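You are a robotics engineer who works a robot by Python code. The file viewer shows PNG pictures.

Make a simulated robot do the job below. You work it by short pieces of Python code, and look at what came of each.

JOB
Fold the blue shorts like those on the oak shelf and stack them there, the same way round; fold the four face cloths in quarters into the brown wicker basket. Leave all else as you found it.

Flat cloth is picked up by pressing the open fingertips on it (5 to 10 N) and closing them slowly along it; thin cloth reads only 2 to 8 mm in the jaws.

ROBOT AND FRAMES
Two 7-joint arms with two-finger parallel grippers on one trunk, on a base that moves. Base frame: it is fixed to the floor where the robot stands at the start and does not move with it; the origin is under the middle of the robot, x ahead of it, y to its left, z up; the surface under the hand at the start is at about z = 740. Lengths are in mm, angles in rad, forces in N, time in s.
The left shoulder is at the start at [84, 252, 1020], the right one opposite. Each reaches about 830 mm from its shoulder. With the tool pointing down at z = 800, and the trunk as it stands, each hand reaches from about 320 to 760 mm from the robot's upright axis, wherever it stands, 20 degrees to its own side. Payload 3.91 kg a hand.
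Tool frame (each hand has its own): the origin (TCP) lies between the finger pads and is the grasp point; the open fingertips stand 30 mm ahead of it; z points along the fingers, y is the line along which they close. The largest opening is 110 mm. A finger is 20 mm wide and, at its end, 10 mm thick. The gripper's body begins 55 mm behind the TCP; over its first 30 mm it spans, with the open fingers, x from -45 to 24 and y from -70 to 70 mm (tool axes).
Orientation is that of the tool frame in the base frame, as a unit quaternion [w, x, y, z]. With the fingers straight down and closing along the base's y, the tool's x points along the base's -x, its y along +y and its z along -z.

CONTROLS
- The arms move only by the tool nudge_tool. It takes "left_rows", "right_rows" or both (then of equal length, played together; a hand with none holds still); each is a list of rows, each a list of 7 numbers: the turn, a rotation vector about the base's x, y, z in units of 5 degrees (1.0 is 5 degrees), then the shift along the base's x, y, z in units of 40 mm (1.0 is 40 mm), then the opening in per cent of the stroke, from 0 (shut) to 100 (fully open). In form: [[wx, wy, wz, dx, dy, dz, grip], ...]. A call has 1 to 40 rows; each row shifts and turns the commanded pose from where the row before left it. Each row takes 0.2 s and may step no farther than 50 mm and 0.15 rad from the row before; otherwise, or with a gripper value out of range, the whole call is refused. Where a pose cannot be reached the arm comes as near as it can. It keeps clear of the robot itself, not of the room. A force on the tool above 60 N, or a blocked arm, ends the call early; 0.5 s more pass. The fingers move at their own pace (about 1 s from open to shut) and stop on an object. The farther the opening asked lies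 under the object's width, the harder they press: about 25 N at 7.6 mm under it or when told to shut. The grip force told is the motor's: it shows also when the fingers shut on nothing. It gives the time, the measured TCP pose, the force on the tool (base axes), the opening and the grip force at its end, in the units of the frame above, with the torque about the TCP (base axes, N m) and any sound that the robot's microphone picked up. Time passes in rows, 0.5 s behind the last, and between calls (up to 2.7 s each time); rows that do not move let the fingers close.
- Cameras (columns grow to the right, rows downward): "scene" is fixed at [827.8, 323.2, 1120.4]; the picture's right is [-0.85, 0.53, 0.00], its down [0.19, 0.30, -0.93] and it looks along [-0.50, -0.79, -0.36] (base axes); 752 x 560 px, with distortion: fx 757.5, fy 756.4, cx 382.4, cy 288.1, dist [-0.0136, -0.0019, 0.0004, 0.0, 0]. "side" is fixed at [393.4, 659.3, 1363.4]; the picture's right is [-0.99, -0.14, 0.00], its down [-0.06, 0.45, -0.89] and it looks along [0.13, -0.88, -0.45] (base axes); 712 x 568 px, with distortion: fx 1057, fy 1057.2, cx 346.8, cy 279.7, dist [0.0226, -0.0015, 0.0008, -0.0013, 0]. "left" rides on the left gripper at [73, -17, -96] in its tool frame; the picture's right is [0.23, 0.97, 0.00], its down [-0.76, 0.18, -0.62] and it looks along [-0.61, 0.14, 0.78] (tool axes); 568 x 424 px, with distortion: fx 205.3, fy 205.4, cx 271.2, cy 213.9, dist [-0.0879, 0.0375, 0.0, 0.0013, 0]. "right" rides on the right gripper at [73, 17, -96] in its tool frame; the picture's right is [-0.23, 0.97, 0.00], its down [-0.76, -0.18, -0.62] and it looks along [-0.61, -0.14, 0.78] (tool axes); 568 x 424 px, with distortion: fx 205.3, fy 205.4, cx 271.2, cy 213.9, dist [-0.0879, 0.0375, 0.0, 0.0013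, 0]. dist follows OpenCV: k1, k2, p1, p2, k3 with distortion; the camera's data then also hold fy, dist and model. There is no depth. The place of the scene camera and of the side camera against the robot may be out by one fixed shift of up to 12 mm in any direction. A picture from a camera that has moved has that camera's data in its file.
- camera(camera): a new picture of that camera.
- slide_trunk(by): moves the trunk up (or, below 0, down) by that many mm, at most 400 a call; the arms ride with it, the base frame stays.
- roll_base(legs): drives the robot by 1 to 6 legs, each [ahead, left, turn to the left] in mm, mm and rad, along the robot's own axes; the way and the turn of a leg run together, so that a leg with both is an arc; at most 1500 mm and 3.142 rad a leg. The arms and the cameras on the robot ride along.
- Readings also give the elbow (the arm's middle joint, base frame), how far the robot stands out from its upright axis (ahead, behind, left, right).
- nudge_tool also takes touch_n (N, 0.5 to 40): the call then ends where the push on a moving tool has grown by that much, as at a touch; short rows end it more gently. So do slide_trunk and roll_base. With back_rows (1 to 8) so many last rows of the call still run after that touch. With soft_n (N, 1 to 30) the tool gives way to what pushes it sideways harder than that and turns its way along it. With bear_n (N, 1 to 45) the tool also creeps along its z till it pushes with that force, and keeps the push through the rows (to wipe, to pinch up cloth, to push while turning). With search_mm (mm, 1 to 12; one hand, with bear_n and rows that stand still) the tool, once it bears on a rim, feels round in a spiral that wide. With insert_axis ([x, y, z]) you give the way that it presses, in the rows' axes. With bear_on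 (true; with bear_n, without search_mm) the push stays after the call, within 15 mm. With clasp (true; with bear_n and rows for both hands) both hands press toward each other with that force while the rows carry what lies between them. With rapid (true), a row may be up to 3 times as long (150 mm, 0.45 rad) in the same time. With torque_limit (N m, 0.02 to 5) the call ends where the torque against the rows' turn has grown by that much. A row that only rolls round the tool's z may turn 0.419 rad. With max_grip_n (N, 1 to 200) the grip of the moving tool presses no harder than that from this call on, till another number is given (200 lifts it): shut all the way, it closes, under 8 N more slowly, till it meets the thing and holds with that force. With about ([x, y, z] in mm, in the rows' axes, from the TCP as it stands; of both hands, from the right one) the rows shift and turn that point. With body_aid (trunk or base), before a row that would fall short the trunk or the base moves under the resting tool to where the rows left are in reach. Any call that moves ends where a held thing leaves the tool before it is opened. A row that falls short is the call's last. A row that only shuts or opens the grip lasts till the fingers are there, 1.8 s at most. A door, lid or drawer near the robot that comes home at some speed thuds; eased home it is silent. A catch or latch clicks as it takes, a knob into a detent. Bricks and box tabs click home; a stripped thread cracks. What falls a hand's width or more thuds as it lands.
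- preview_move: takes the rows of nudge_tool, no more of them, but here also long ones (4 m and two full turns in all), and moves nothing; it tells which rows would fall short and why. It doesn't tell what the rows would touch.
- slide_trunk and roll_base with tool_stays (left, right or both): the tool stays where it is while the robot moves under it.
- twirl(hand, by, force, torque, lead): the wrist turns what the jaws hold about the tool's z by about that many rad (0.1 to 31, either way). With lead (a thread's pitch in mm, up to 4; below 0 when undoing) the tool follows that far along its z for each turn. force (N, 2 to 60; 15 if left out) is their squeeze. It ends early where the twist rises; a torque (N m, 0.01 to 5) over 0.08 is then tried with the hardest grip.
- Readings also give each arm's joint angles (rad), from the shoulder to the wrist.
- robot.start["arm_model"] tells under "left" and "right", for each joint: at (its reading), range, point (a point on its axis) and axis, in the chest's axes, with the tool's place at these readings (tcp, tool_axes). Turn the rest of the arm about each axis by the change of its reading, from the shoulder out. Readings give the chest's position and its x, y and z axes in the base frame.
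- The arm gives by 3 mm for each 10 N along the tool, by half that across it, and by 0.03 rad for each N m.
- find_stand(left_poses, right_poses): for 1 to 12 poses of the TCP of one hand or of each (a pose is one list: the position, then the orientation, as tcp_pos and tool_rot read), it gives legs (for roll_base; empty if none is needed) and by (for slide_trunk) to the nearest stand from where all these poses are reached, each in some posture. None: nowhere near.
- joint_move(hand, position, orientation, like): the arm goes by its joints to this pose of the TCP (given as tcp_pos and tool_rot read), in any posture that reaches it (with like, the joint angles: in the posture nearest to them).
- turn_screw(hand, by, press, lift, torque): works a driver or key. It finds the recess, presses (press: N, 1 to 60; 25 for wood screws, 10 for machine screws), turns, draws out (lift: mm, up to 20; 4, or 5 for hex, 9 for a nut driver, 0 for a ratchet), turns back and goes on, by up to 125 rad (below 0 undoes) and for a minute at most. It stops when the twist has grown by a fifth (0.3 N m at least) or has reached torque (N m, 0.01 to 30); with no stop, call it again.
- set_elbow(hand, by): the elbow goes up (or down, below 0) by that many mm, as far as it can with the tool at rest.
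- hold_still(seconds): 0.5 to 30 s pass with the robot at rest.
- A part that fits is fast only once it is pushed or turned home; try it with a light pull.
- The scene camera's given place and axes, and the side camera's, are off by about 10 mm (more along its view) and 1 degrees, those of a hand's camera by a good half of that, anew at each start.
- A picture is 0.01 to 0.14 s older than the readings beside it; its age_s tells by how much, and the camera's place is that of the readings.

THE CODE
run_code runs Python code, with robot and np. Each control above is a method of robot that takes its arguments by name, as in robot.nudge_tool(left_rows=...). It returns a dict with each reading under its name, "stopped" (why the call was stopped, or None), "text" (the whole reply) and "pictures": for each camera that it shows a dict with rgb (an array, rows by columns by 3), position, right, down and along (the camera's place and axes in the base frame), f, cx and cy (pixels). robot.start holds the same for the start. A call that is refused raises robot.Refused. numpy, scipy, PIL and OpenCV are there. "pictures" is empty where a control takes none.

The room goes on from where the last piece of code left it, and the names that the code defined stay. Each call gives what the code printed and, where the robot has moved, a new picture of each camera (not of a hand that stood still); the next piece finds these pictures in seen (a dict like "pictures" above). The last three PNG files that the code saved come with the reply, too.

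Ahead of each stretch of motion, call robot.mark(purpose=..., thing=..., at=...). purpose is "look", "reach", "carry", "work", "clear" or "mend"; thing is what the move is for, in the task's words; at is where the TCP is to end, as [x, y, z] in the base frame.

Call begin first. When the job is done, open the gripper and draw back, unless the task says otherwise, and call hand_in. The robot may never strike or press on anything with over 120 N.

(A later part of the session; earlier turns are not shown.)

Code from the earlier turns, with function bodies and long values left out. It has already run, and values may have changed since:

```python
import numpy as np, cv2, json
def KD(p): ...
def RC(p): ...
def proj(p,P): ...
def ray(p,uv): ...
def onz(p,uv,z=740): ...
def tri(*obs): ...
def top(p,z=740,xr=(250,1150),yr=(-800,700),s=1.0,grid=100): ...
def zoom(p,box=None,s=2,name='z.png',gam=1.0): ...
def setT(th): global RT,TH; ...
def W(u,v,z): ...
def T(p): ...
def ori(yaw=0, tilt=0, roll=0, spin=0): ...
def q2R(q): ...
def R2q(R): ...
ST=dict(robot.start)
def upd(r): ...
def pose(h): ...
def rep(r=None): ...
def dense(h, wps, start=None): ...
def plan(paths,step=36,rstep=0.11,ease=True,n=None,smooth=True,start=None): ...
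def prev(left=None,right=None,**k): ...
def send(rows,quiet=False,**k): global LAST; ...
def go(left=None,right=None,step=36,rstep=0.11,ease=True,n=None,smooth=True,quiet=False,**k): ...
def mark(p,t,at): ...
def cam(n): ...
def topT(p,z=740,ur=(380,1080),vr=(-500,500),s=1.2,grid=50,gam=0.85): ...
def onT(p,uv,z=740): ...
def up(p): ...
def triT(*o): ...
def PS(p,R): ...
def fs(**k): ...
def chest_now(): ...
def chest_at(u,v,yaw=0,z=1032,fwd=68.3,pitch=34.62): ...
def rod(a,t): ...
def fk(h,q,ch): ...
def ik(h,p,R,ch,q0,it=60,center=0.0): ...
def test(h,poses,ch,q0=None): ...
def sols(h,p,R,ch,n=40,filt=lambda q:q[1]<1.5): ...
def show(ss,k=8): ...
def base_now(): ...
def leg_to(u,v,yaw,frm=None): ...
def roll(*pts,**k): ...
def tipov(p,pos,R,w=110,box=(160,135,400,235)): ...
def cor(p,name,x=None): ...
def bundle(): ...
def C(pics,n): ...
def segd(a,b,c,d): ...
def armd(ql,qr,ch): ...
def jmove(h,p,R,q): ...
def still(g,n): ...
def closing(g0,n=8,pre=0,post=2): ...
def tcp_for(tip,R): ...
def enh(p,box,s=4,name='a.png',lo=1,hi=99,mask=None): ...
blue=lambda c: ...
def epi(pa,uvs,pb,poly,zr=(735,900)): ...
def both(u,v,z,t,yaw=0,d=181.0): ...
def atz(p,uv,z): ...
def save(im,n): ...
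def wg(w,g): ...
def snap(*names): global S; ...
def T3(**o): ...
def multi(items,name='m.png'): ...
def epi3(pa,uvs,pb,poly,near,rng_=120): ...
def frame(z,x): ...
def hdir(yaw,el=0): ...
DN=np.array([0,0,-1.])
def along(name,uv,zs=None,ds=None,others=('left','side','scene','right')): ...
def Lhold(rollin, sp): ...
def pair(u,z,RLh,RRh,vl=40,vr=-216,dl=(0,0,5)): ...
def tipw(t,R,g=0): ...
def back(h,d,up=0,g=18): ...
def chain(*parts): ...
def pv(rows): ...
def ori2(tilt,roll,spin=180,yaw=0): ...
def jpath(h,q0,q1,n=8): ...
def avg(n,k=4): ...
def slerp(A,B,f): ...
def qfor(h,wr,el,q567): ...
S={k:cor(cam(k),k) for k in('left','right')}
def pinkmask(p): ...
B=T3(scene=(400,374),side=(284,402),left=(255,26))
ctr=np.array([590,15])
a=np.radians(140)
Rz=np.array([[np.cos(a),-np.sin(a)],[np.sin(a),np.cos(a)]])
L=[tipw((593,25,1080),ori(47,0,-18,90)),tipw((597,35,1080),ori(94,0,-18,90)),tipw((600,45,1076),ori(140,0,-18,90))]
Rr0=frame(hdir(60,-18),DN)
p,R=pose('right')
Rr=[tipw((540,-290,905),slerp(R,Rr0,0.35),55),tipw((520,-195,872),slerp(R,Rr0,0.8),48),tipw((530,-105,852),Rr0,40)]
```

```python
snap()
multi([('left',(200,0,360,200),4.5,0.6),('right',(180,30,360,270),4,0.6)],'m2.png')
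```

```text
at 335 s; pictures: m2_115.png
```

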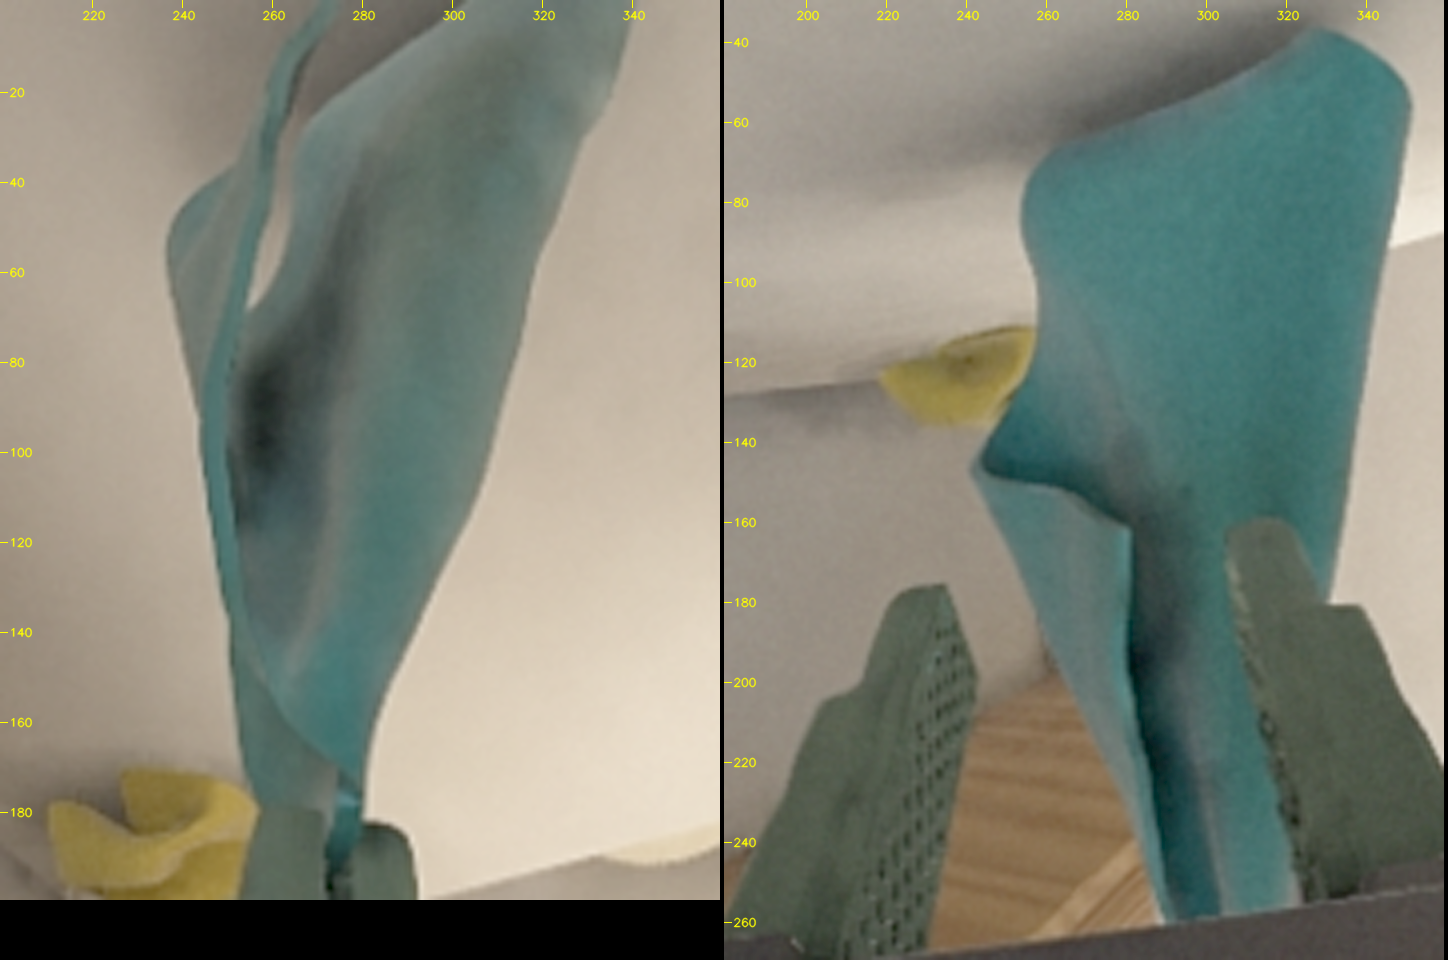

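```python
poly=[(280,-12),(271,0),(263,12),(259,28),(256,50),(251,70),(247,90),(248,110),(251,135)]
B0=(590,-10,855)
print('upper edge');E=epi3(S['right'],[(280.5,161),(280,175),(279.5,195),(283,220),(288,250)],S['left'],poly,B0,80)
print('lower edge');epi3(S['right'],[(275,158),(265,151),(255,150),(243,147)],S['left'],[(280,-12),(268,10),(256,35),(245,42),(238,50),(237,60)],B0,120)
along('right',(280.5,161),ds=range(200,280,10),others=('left','side','scene'))
```

```text
upper edge
(280.5, 161) [574.2 -22.9 848.3] 0.2
(280, 175) [578.5 -22.7 863.6] 0.1
(279.5, 195) [584.9 -21.9 887.2] 0.1
(283, 220) [590.3 -17.3 921.5] 0.1
(288, 250) [606.3   2.4 979.2] 0.1
lower edge
(275, 158) [585.  -16.7 844.8] 0.1
(265, 151) [605.5  -5.4 835.6] 0.1
(255, 150) [ 6.246e+02 -7.000e-01  8.321e+02] 0.2
(243, 147) [653.9  10.1 825. ] 0.0
200 [558.1 -47.2 845.8] {'left': array([279., -54.]), 'side': array([323., 352.]), 'scene': array([349., 332.])} from grips [275, 94]
210 [563.6 -38.9 846.7] {'left': array([277., -35.]), 'side': array([314., 355.]), 'scene': array([346., 336.])} from grips [271, 104]
220 [569.1 -30.6 847.5] {'left': array([276., -19.]), 'side': array([305., 357.]), 'scene': array([342., 339.])} from grips [267, 113]
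230 [574.6 -22.3 848.4] {'left': array([275.,  -5.]), 'side': array([295., 359.]), 'scene': array([338., 343.])} from grips [264, 123]
240 [580.1 -14.  849.3] {'left': array([274.,   8.]), 'side': array([286., 362.]), 'scene': array([334., 348.])} from grips [261, 133]
250 [585.6  -5.7 850.1] {'left': array([273.,  20.]), 'side': array([277., 364.]), 'scene': array([330., 352.])} from grips [258, 143]
260 [591.2   2.6 851. ] {'left': array([272.,  31.]), 'side': array([267., 366.]), 'scene': array([326., 356.])} from grips [256, 153]
270 [596.7  10.9 851.9] {'left': array([271.,  41.]), 'side': array([258., 369.]), 'scene': array([321., 361.])} from grips [254, 162]
at 335 s; pictures: none, as the robot has not moved
```

```python
Rr0=frame(hdir(40,-15),DN)
tp=np.array([594,-12,851]);d=hdir(38,-12)
Rr=[tipw(tp-62*d,slerp(pose('right')[1],Rr0,0.8),36),tipw(tp-30*d,Rr0,32),tipw(tp,Rr0,28)]
mark('reach','teal face cloth',Rr[-1][0])
rows=chain((None,Rr,dict(step=24)),(None,[(Rr[-1][0],Rr0,10)],dict(n=2,ease=False)));rows['right_rows']+=still(0,2)
if pv(rows): send(rows)
snap('left','right')
multi([('left',(200,0,360,200),4,0.6),('right',(180,60,360,270),4,0.6)],'m2.png')
```

```text
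11 rows: every row is in reach
t 338.2 stopped: None
  left uvz [ 593.8   37.7 1104.5] z [ 0.2   0.23 -0.95] y [-0.77  0.64 -0.  ] F [-0.2  0.7 -0.6] w 2.8 gf 24.7 elb [ 526.8  300.5 1300. ] q [ 1.88  0.44 -1.63  2.02  1.49 -1.75  2.44]
  right uvz [571.5 -30.5 858.3] z [ 0.74  0.62 -0.26] y [-0.64  0.77  0.  ] F [-0.  -0.2 -0.2] w 2.8 gf 24.9 elb [ 380.4 -441.5  990. ] q [ 0.71  0.47 -1.57  1.82  2.31  0.74 -1.57]
at 338 s; pictures: scene, right, side, m2_116.png
```

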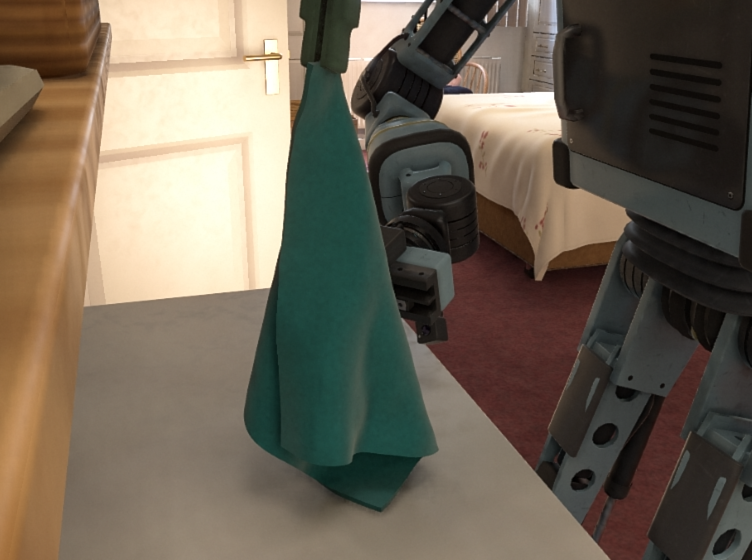

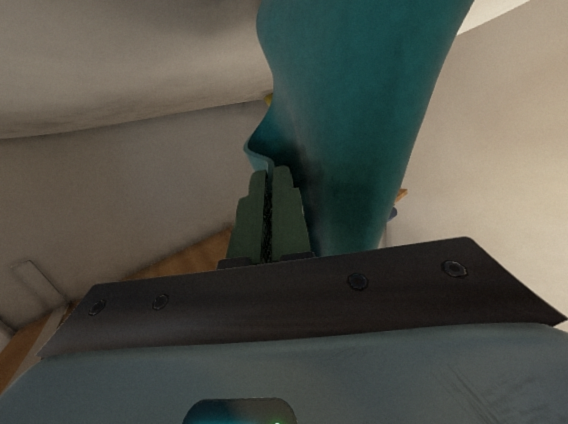

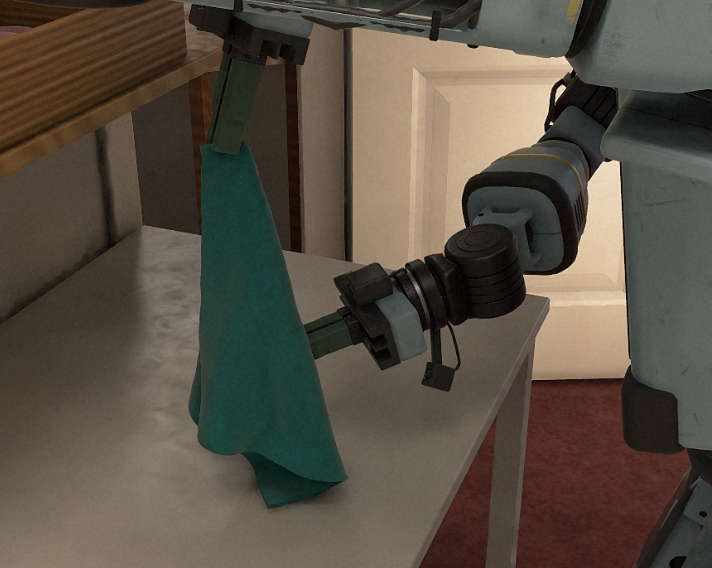

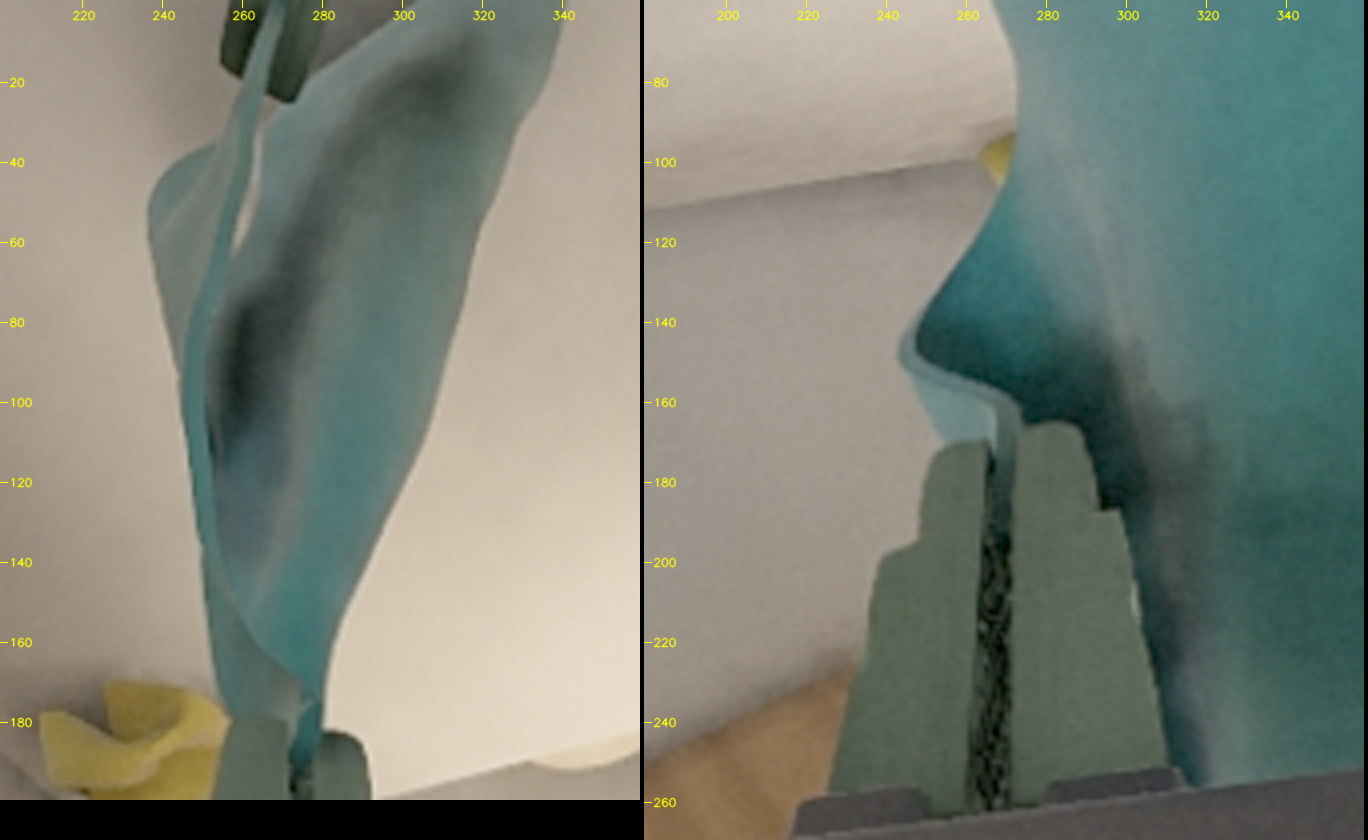

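```python
Rl1=ori(0,0,-48,90);Rr1=ori(0,0,12,-90)
q0=np.array(ST['right_joint angles'])
q1=test('right',[tipw((600,-178,1036),Rr1)[:2]],chest_now(),q0=[1.64,0.8,-1.47,2.03,1.65,-1.34,-0.35])
jp=jpath('right',q0,q1,4)
Lt=[(600,48,1078),(600,53,1072),(600,57,1058),(600,60,1044)]
Lo=[ori(105,0,-22,90),ori(70,0,-29,90),ori(35,0,-38,90),Rl1]
dirs=[hdir(264,-57),hdir(266,-37),hdir(268,-17),hdir(270,-2)]
L=[];Rr=[]
for i,(t,dd,rad) in enumerate(zip(Lt,dirs,(230,231,234,238))):
    rt=np.array(t)+dd*rad;print(rt.round())
    L.append(tipw(t,Lo[i]));Rr.append(tipw(rt,slerp(jp[i+1][1],slerp(Rr0,Rr1,(i+1)/4),(0,0.15,0.4,0)[i])))
test('right',[w[:2] for w in Rr],chest_now());test('left',[w[:2] for w in L],chest_now())
r=prev(L,Rr,step=30,rstep=0.12)
```

```text
right [ 600.  -184.2 1065.3] err 0.0 0.0 q [ 1.67  0.71 -1.51  2.01  1.6  -1.41 -0.27] elbow [ 489. -512. 1240.] wrist [ 600. -224. 1251.]
[571.  -30.1 857.8] [593.1 -11.4 850.1] elb [ 380. -442.  990.]
[576.2   8.2 955.1] [587.1  36.  952. ] elb [ 433. -460. 1042.]
[ 554.5   -5.9 1001.8] [553.2  22.7 992.8] elb [ 470. -478. 1104.]
[ 560.   -74.8 1019.9] [554.6 -54.2 998.8] elb [ 489. -495. 1172.]
[ 600.  -184.2 1065.3] [ 600. -178. 1036.] elb [ 489. -512. 1240.]
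[587. -77. 885.]
[ 587. -131.  933.]
[ 592. -167.  990.]
[ 600. -178. 1036.]
right [ 576.  -104.4  888.1] err 0.0 0.0 q [ 0.27  0.55 -0.74  1.77  2.01 -0.46 -1.53] elbow [ 273. -473.  963.] wrist [ 507. -280.  907.]
right [ 586.4 -158.8  944.2] err 0.0 0.0 q [ 0.67  0.81 -0.92  1.84  1.94 -0.79 -1.2 ] elbow [ 354. -542. 1047.] wrist [ 582. -335. 1015.]
right [ 593.1 -184.9 1013.3] err 0.0 0.0 q [ 1.13  0.86 -1.11  2.02  1.59 -1.17 -0.59] elbow [ 422. -551. 1130.] wrist [ 599. -301. 1164.]
right [ 600.  -184.1 1065. ] err 0.0 0.0 q [ 1.43  0.67 -1.23  2.01  1.48 -1.61 -0.28] elbow [ 487. -502. 1183.] wrist [ 600. -224. 1251.]
left [ 589.1   45.1 1105.8] err 0.0 0.0 q [ 1.9   0.55 -1.65  2.2   1.33 -1.62  1.91] elbow [ 512.  335. 1302.] wrist [ 520.   27. 1282.]
left [ 586.3   58.  1098.2] err 0.0 0.0 q [ 1.87  0.77 -1.68  2.36  1.15 -1.34  1.31] elbow [ 474.  396. 1288.] wrist [ 500.   90. 1264.]
left [ 589.4   72.1 1081.6] err 0.0 0.0 q [ 1.81  1.02 -1.75  2.33  1.25 -0.85  0.47] elbow [ 414.  455. 1265.] wrist [ 522.  168. 1231.]
left [ 600.    82.3 1064.1] err 0.0 0.0 q [ 1.65  1.05 -1.68  2.02  2.08 -0.79 -0.88] elbow [ 407.  460. 1236.] wrist [ 600.  224. 1191.]
22 rows: every row is in reach
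at 338 s; pictures: scene, side
```

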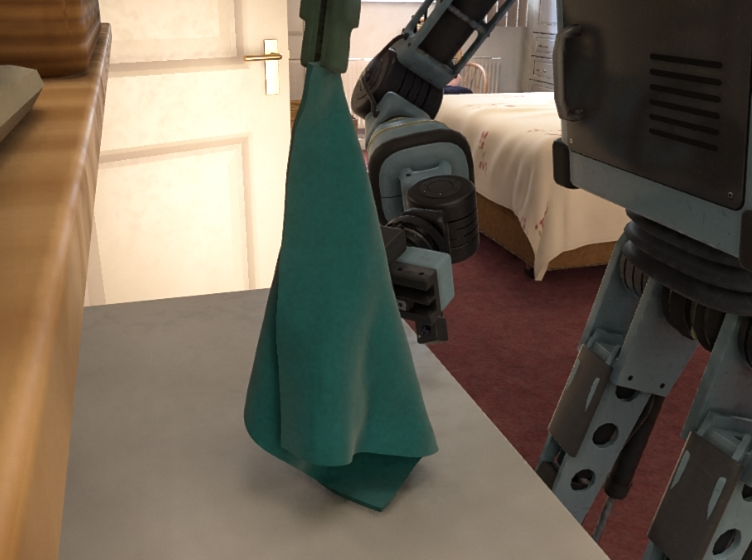

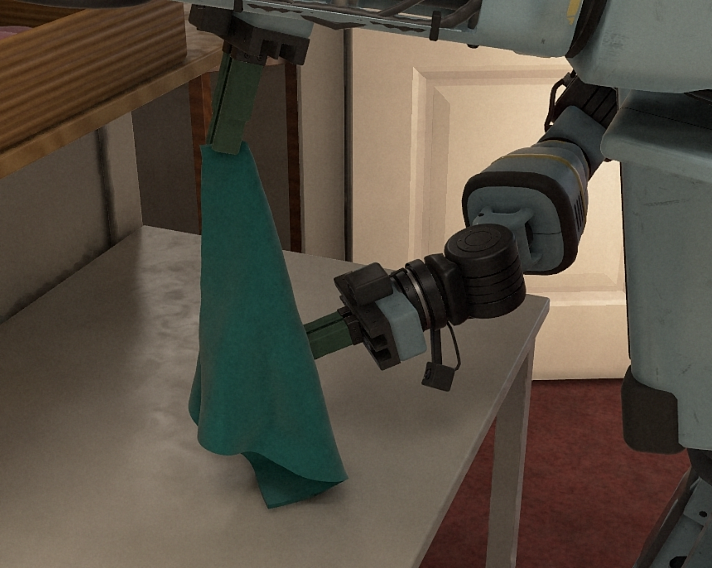

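```python
mark('work','teal face cloth',Rr[-1][0]);go(L,Rr,step=30,rstep=0.12)
snap()
multi([('left',(150,0,400,260),3,0.7),('right',(150,0,400,260),3,0.7)],'m2.png')
```

```text
t 343.2 stopped: None
  left uvz [ 599.    79.1 1063.7] z [ 0.   -0.75 -0.66] y [ 1.   -0.    0.01] F [ 0.2 -8.5  1.2] w 2.5 gf 24.5 elb [ 406.   459.8 1233. ] q [ 1.63  1.05 -1.66  2.03  2.08 -0.78 -0.89]
  right uvz [ 601.2 -183.1 1065.1] z [ 0.01  0.21 -0.98] y [-1.    0.01 -0.01] F [-0.7  9.  -1.3] w 2.8 gf 25.2 elb [ 467.9 -416.3 1451.9] q [ 2.47  0.35 -2.53  2.01 -0.86  0.62  2.54]
at 344 s; pictures: scene, right, left, side, m2_117.png
```

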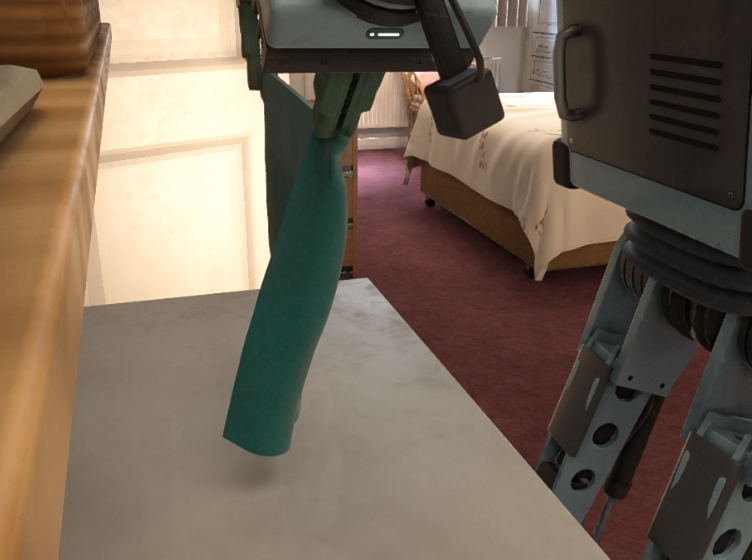

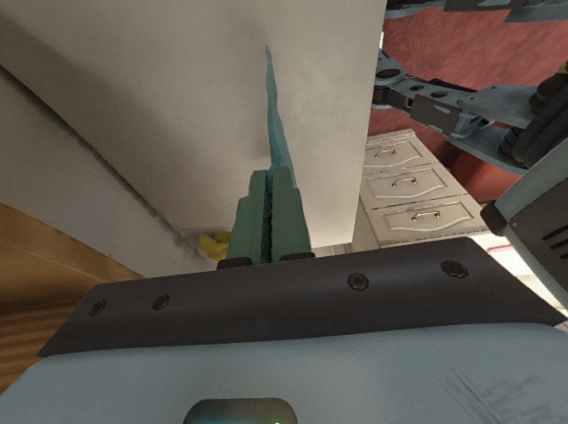

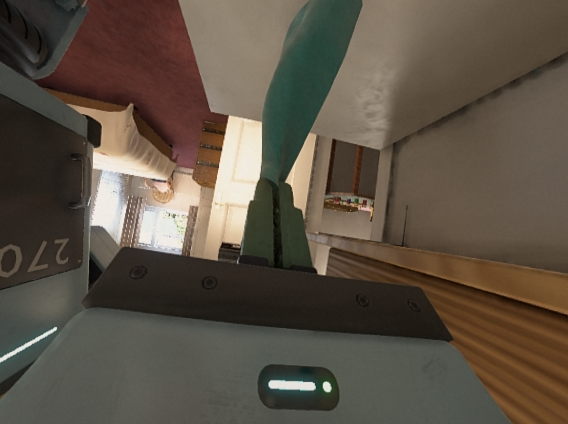

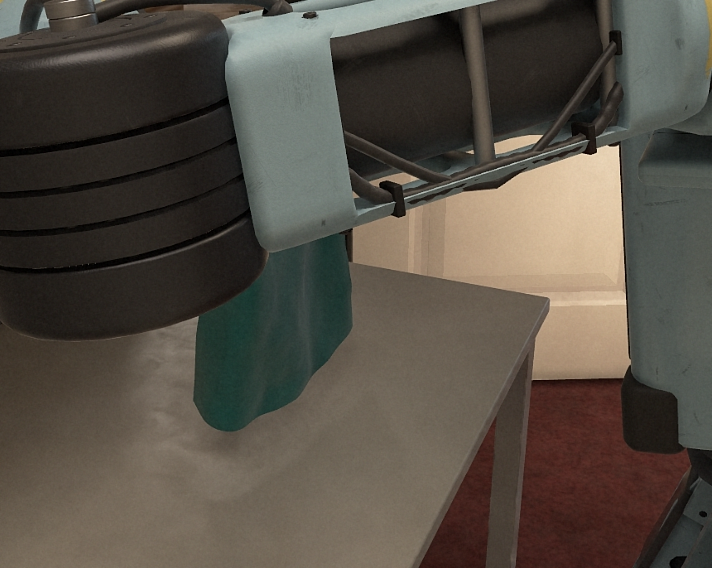

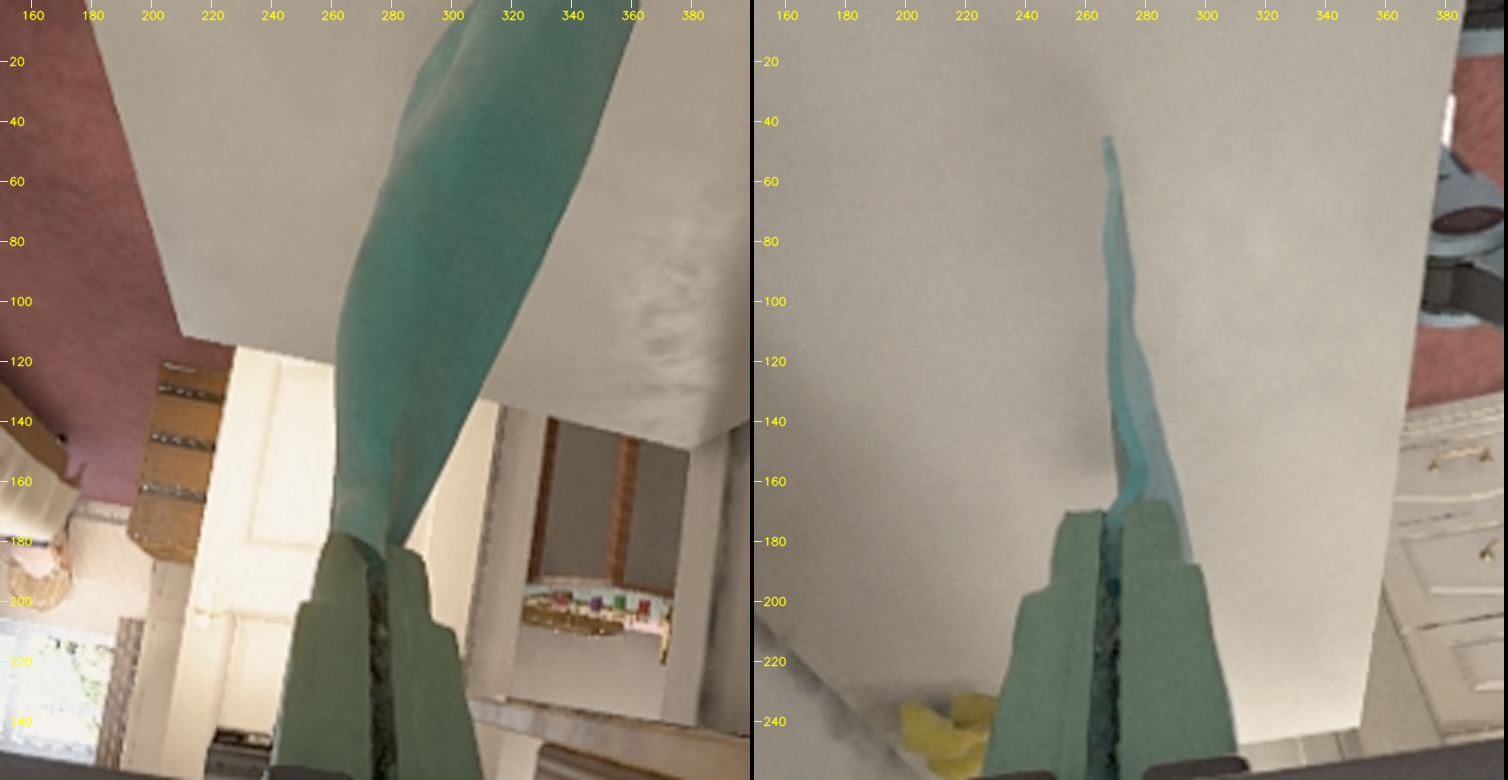

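```python
L=[tipw((600,50,1044),Rl1)]
mark('work','teal face cloth',L[-1][0]);go(L,step=10)
snap()
multi([('scene',(200,50,400,480),3,0.55),('left',(230,0,380,220),5,0.55)],'m2.png')
```

```text
t 344.8 stopped: None
  left uvz [ 600.7   73.7 1064.5] z [-0.   -0.74 -0.67] y [ 1. -0.  0.] F [-0.5 -5.2  1. ] w 2.5 gf 25.2 elb [ 412.4  455.3 1236. ] q [ 1.65  1.03 -1.67  2.02  2.06 -0.79 -0.85]
  right uvz [ 601.6 -184.2 1065.2] z [ 0.01  0.21 -0.98] y [-1.    0.01 -0.01] F [-0.5  5.4 -0.7] w 2.8 gf 25.3 elb [ 466.8 -416.6 1453. ] q [ 2.48  0.35 -2.53  2.01 -0.86  0.62  2.54]
at 347 s; pictures: scene, left, side, m2_118.png
```

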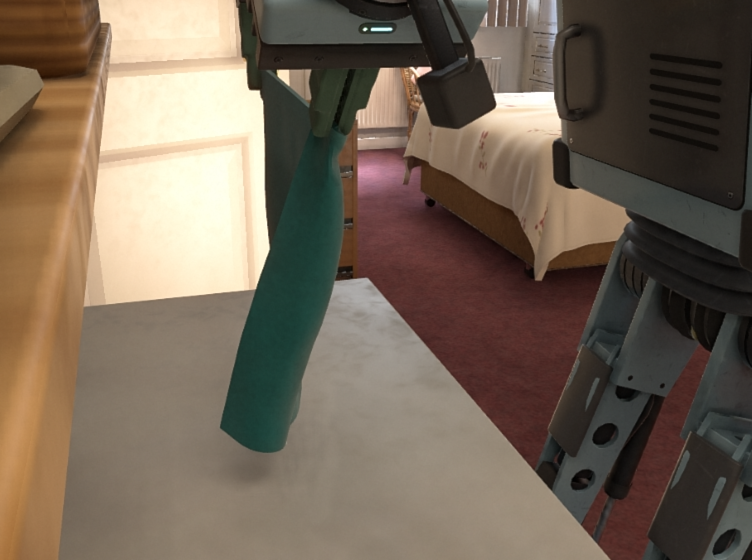

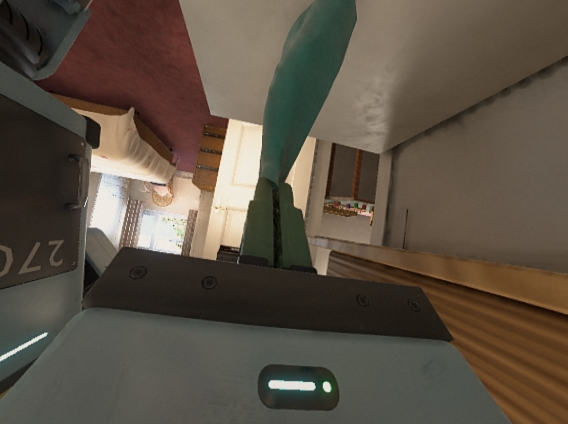

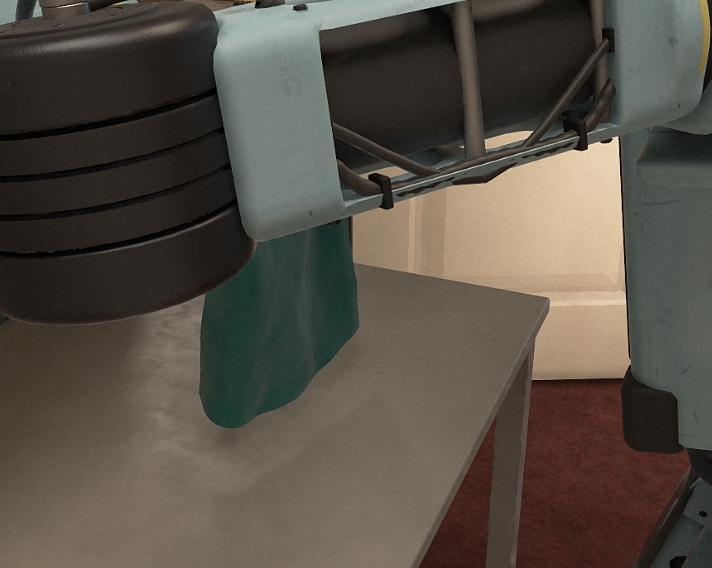

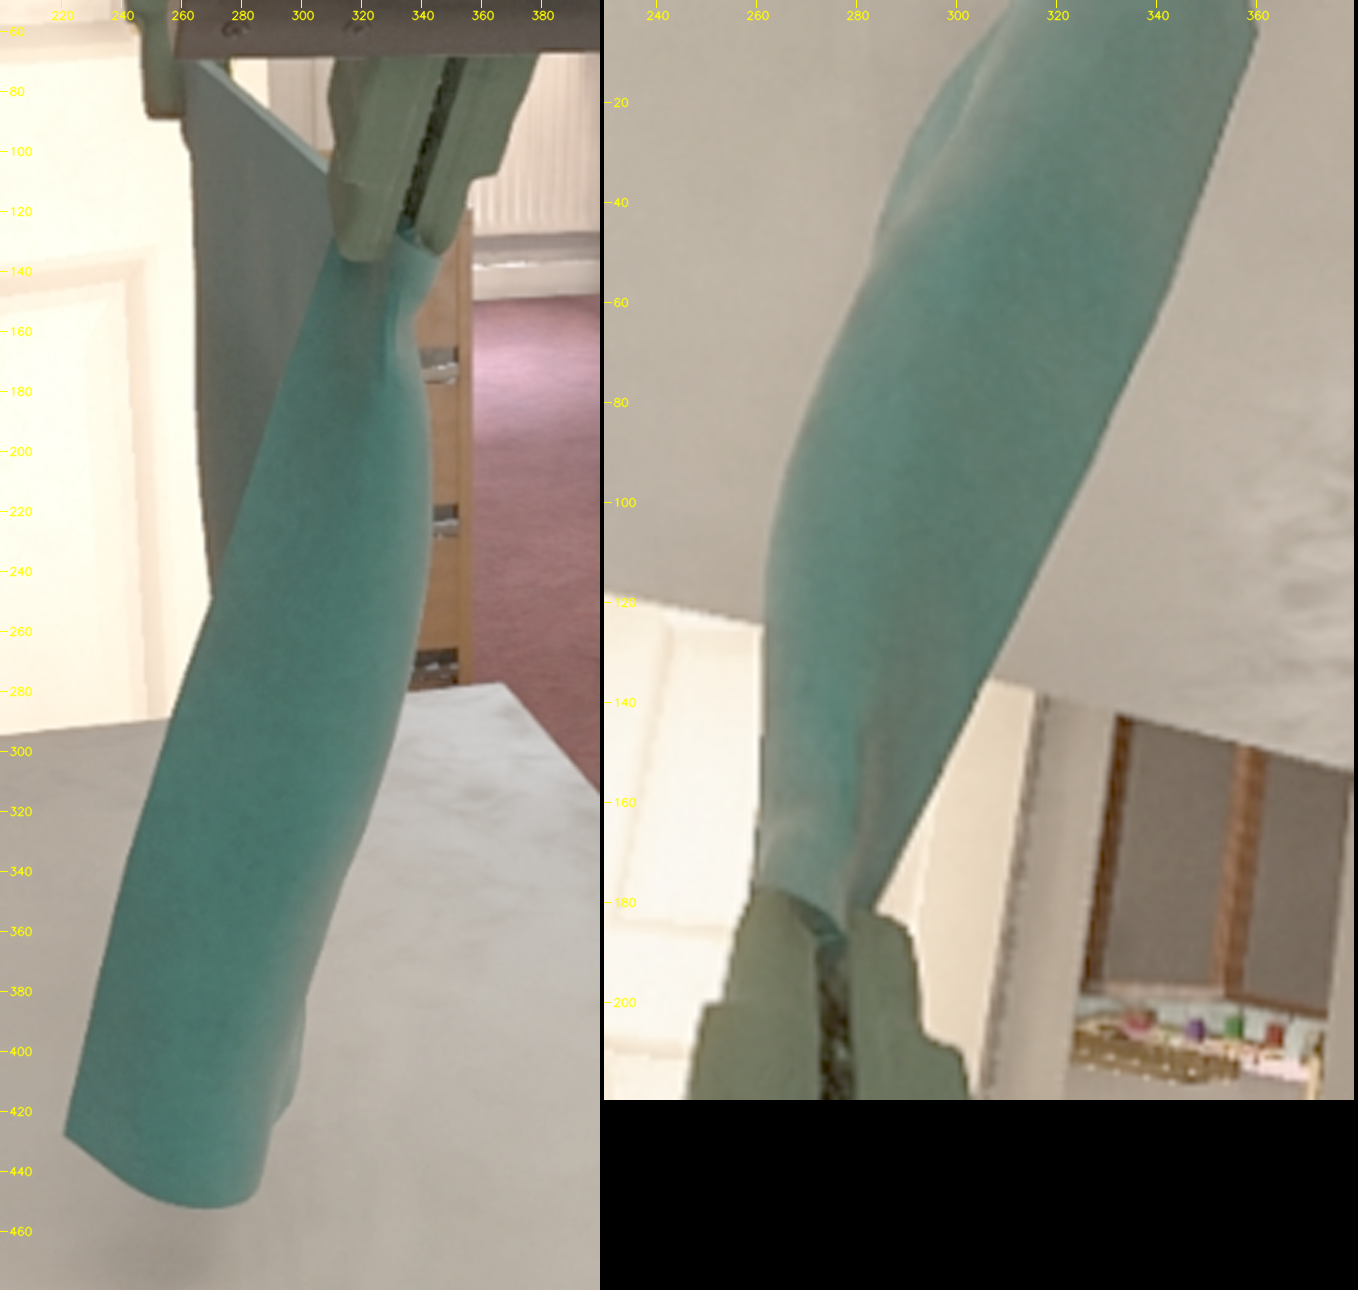

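```python
Rl1=ori(0,0,-35,-80)
L=[tipw((600,49,1044),ori(0,0,-45,35)),tipw((600,53,1043),ori(0,0,-40,-25)),tipw((600,60,1042),Rl1)]
test('left',[w[:2] for w in L],chest_now())
r=prev(L,rstep=0.14)
if 'fall short' not in r['text']:
    mark('mend','teal face cloth',L[-1][0]);go(L,rstep=0.14)
    snap()
    multi([('scene',(200,50,400,500),2.6,0.55),('left',(200,0,350,220),5,0.55)],'m2.png')
```

```text
left [ 600.    70.2 1065.2] err 0.0 0.0 q [ 1.8   0.99 -1.83  2.04  2.07 -0.74  0.14] elbow [ 422.  449. 1261.] wrist [ 600.  205. 1200.]
left [ 600.    72.3 1066. ] err 0.0 0.0 q [ 1.99  0.93 -2.03  2.04  2.1  -0.71  1.22] elbow [ 431.  438. 1298.] wrist [ 600.  194. 1212.]
left [ 600.    77.2 1066.6] err 0.0 0.0 q [ 2.18  0.85 -2.24  2.05  2.17 -0.66  2.17] elbow [ 438.  420. 1341.] wrist [ 600.  186. 1222.]
23 rows: every row is in reach
t 351.7 stopped: None
  left uvz [ 600.    78.6 1066.8] z [-0.   -0.58 -0.82] y [-0.99  0.14 -0.1 ] F [-0.8  0.2  0.3] w 2.5 gf 25.1 elb [ 435.8  425.4 1331.9] q [ 2.14  0.87 -2.19  2.04  2.14 -0.69  2.19]
  right uvz [ 600.5 -184.5 1064.9] z [ 0.01  0.21 -0.98] y [-1.    0.   -0.01] F [-0.2  0.  -0.4] w 2.8 gf 24.6 elb [ 467.  -417.7 1451.9] q [ 2.47  0.35 -2.53  2.01 -0.86  0.62  2.53]
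at 353 s; pictures: scene, left, side, m2_119.png
```

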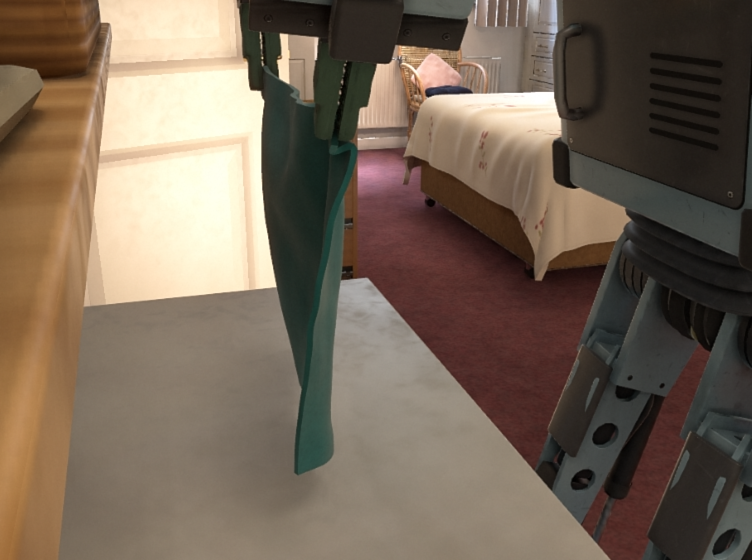

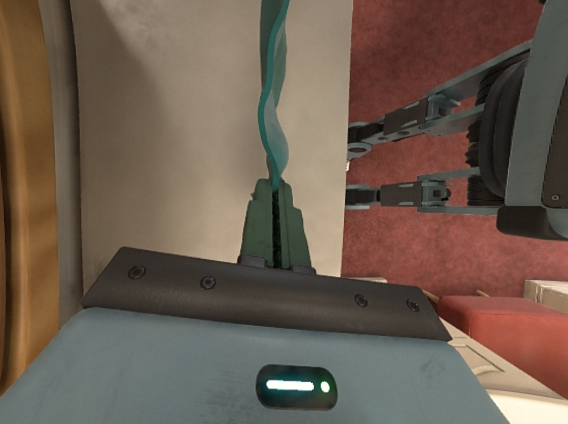

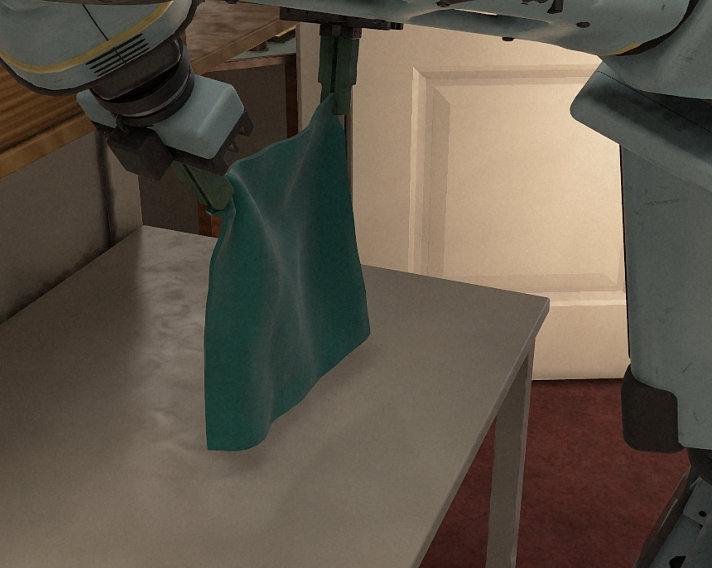

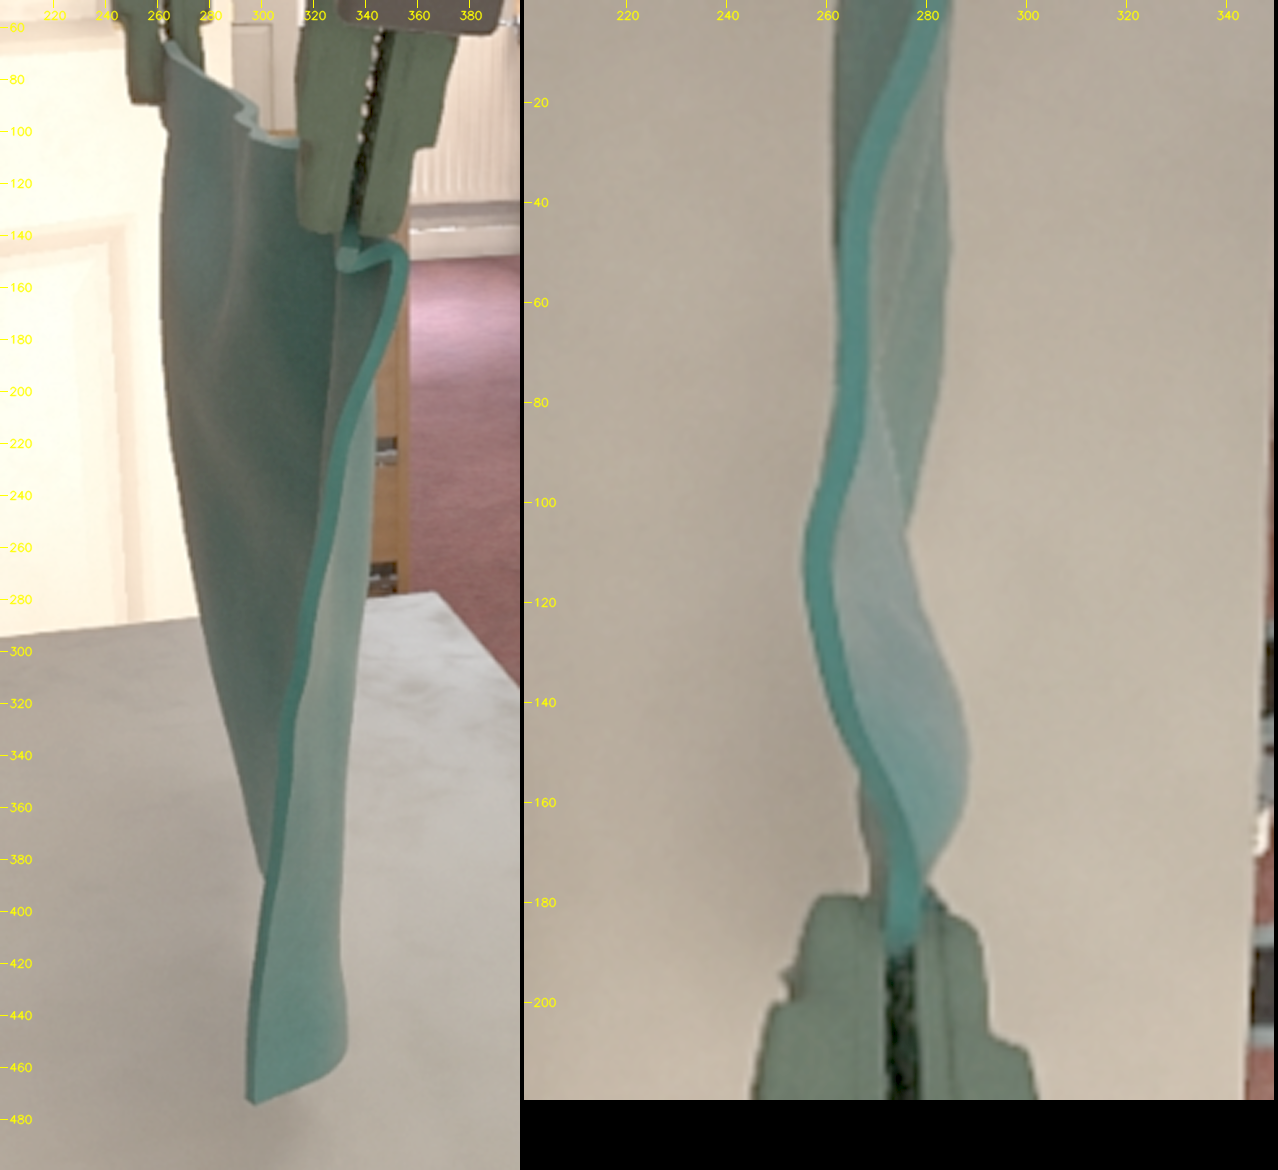

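```python
Rl1=ori(0,0,-14,-76)
L=[tipw((604,68,1026),Rl1)];Rr=[tipw((604,-178,1016),Rr1)]
r=prev(L,Rr,step=12,rstep=0.08)
if 'fall short' not in r['text']:
    mark('work','teal face cloth',L[-1][0]);go(L,Rr,step=12,rstep=0.08)
    snap()
    multi([('scene',(200,50,400,540),2.4,0.55),('side',(170,100,400,500),2.8,0.55),('left',(200,0,350,220),4,0.55)],'m2.png')
```

```text
6 rows: every row is in reach
t 354.5 stopped: None
  left uvz [ 604.2   76.  1054.8] z [ 0.01 -0.25 -0.97] y [-0.97  0.24 -0.07] F [-0.4  0.6  0.2] w 2.5 gf 24.6 elb [ 470.4  372.6 1363. ] q [ 2.2   0.66 -2.2   2.02  1.89 -0.91  2.45]
  right uvz [ 603.3 -184.  1045.7] z [ 0.    0.2  -0.98] y [-1. -0. -0.] F [-0.3 -0.1 -0.3] w 2.8 gf 24.9 elb [ 477.5 -409.4 1442.1] q [ 2.43  0.33 -2.55  1.99 -0.88  0.59  2.53]
at 355 s; pictures: scene, right, left, side, m2_120.png
```

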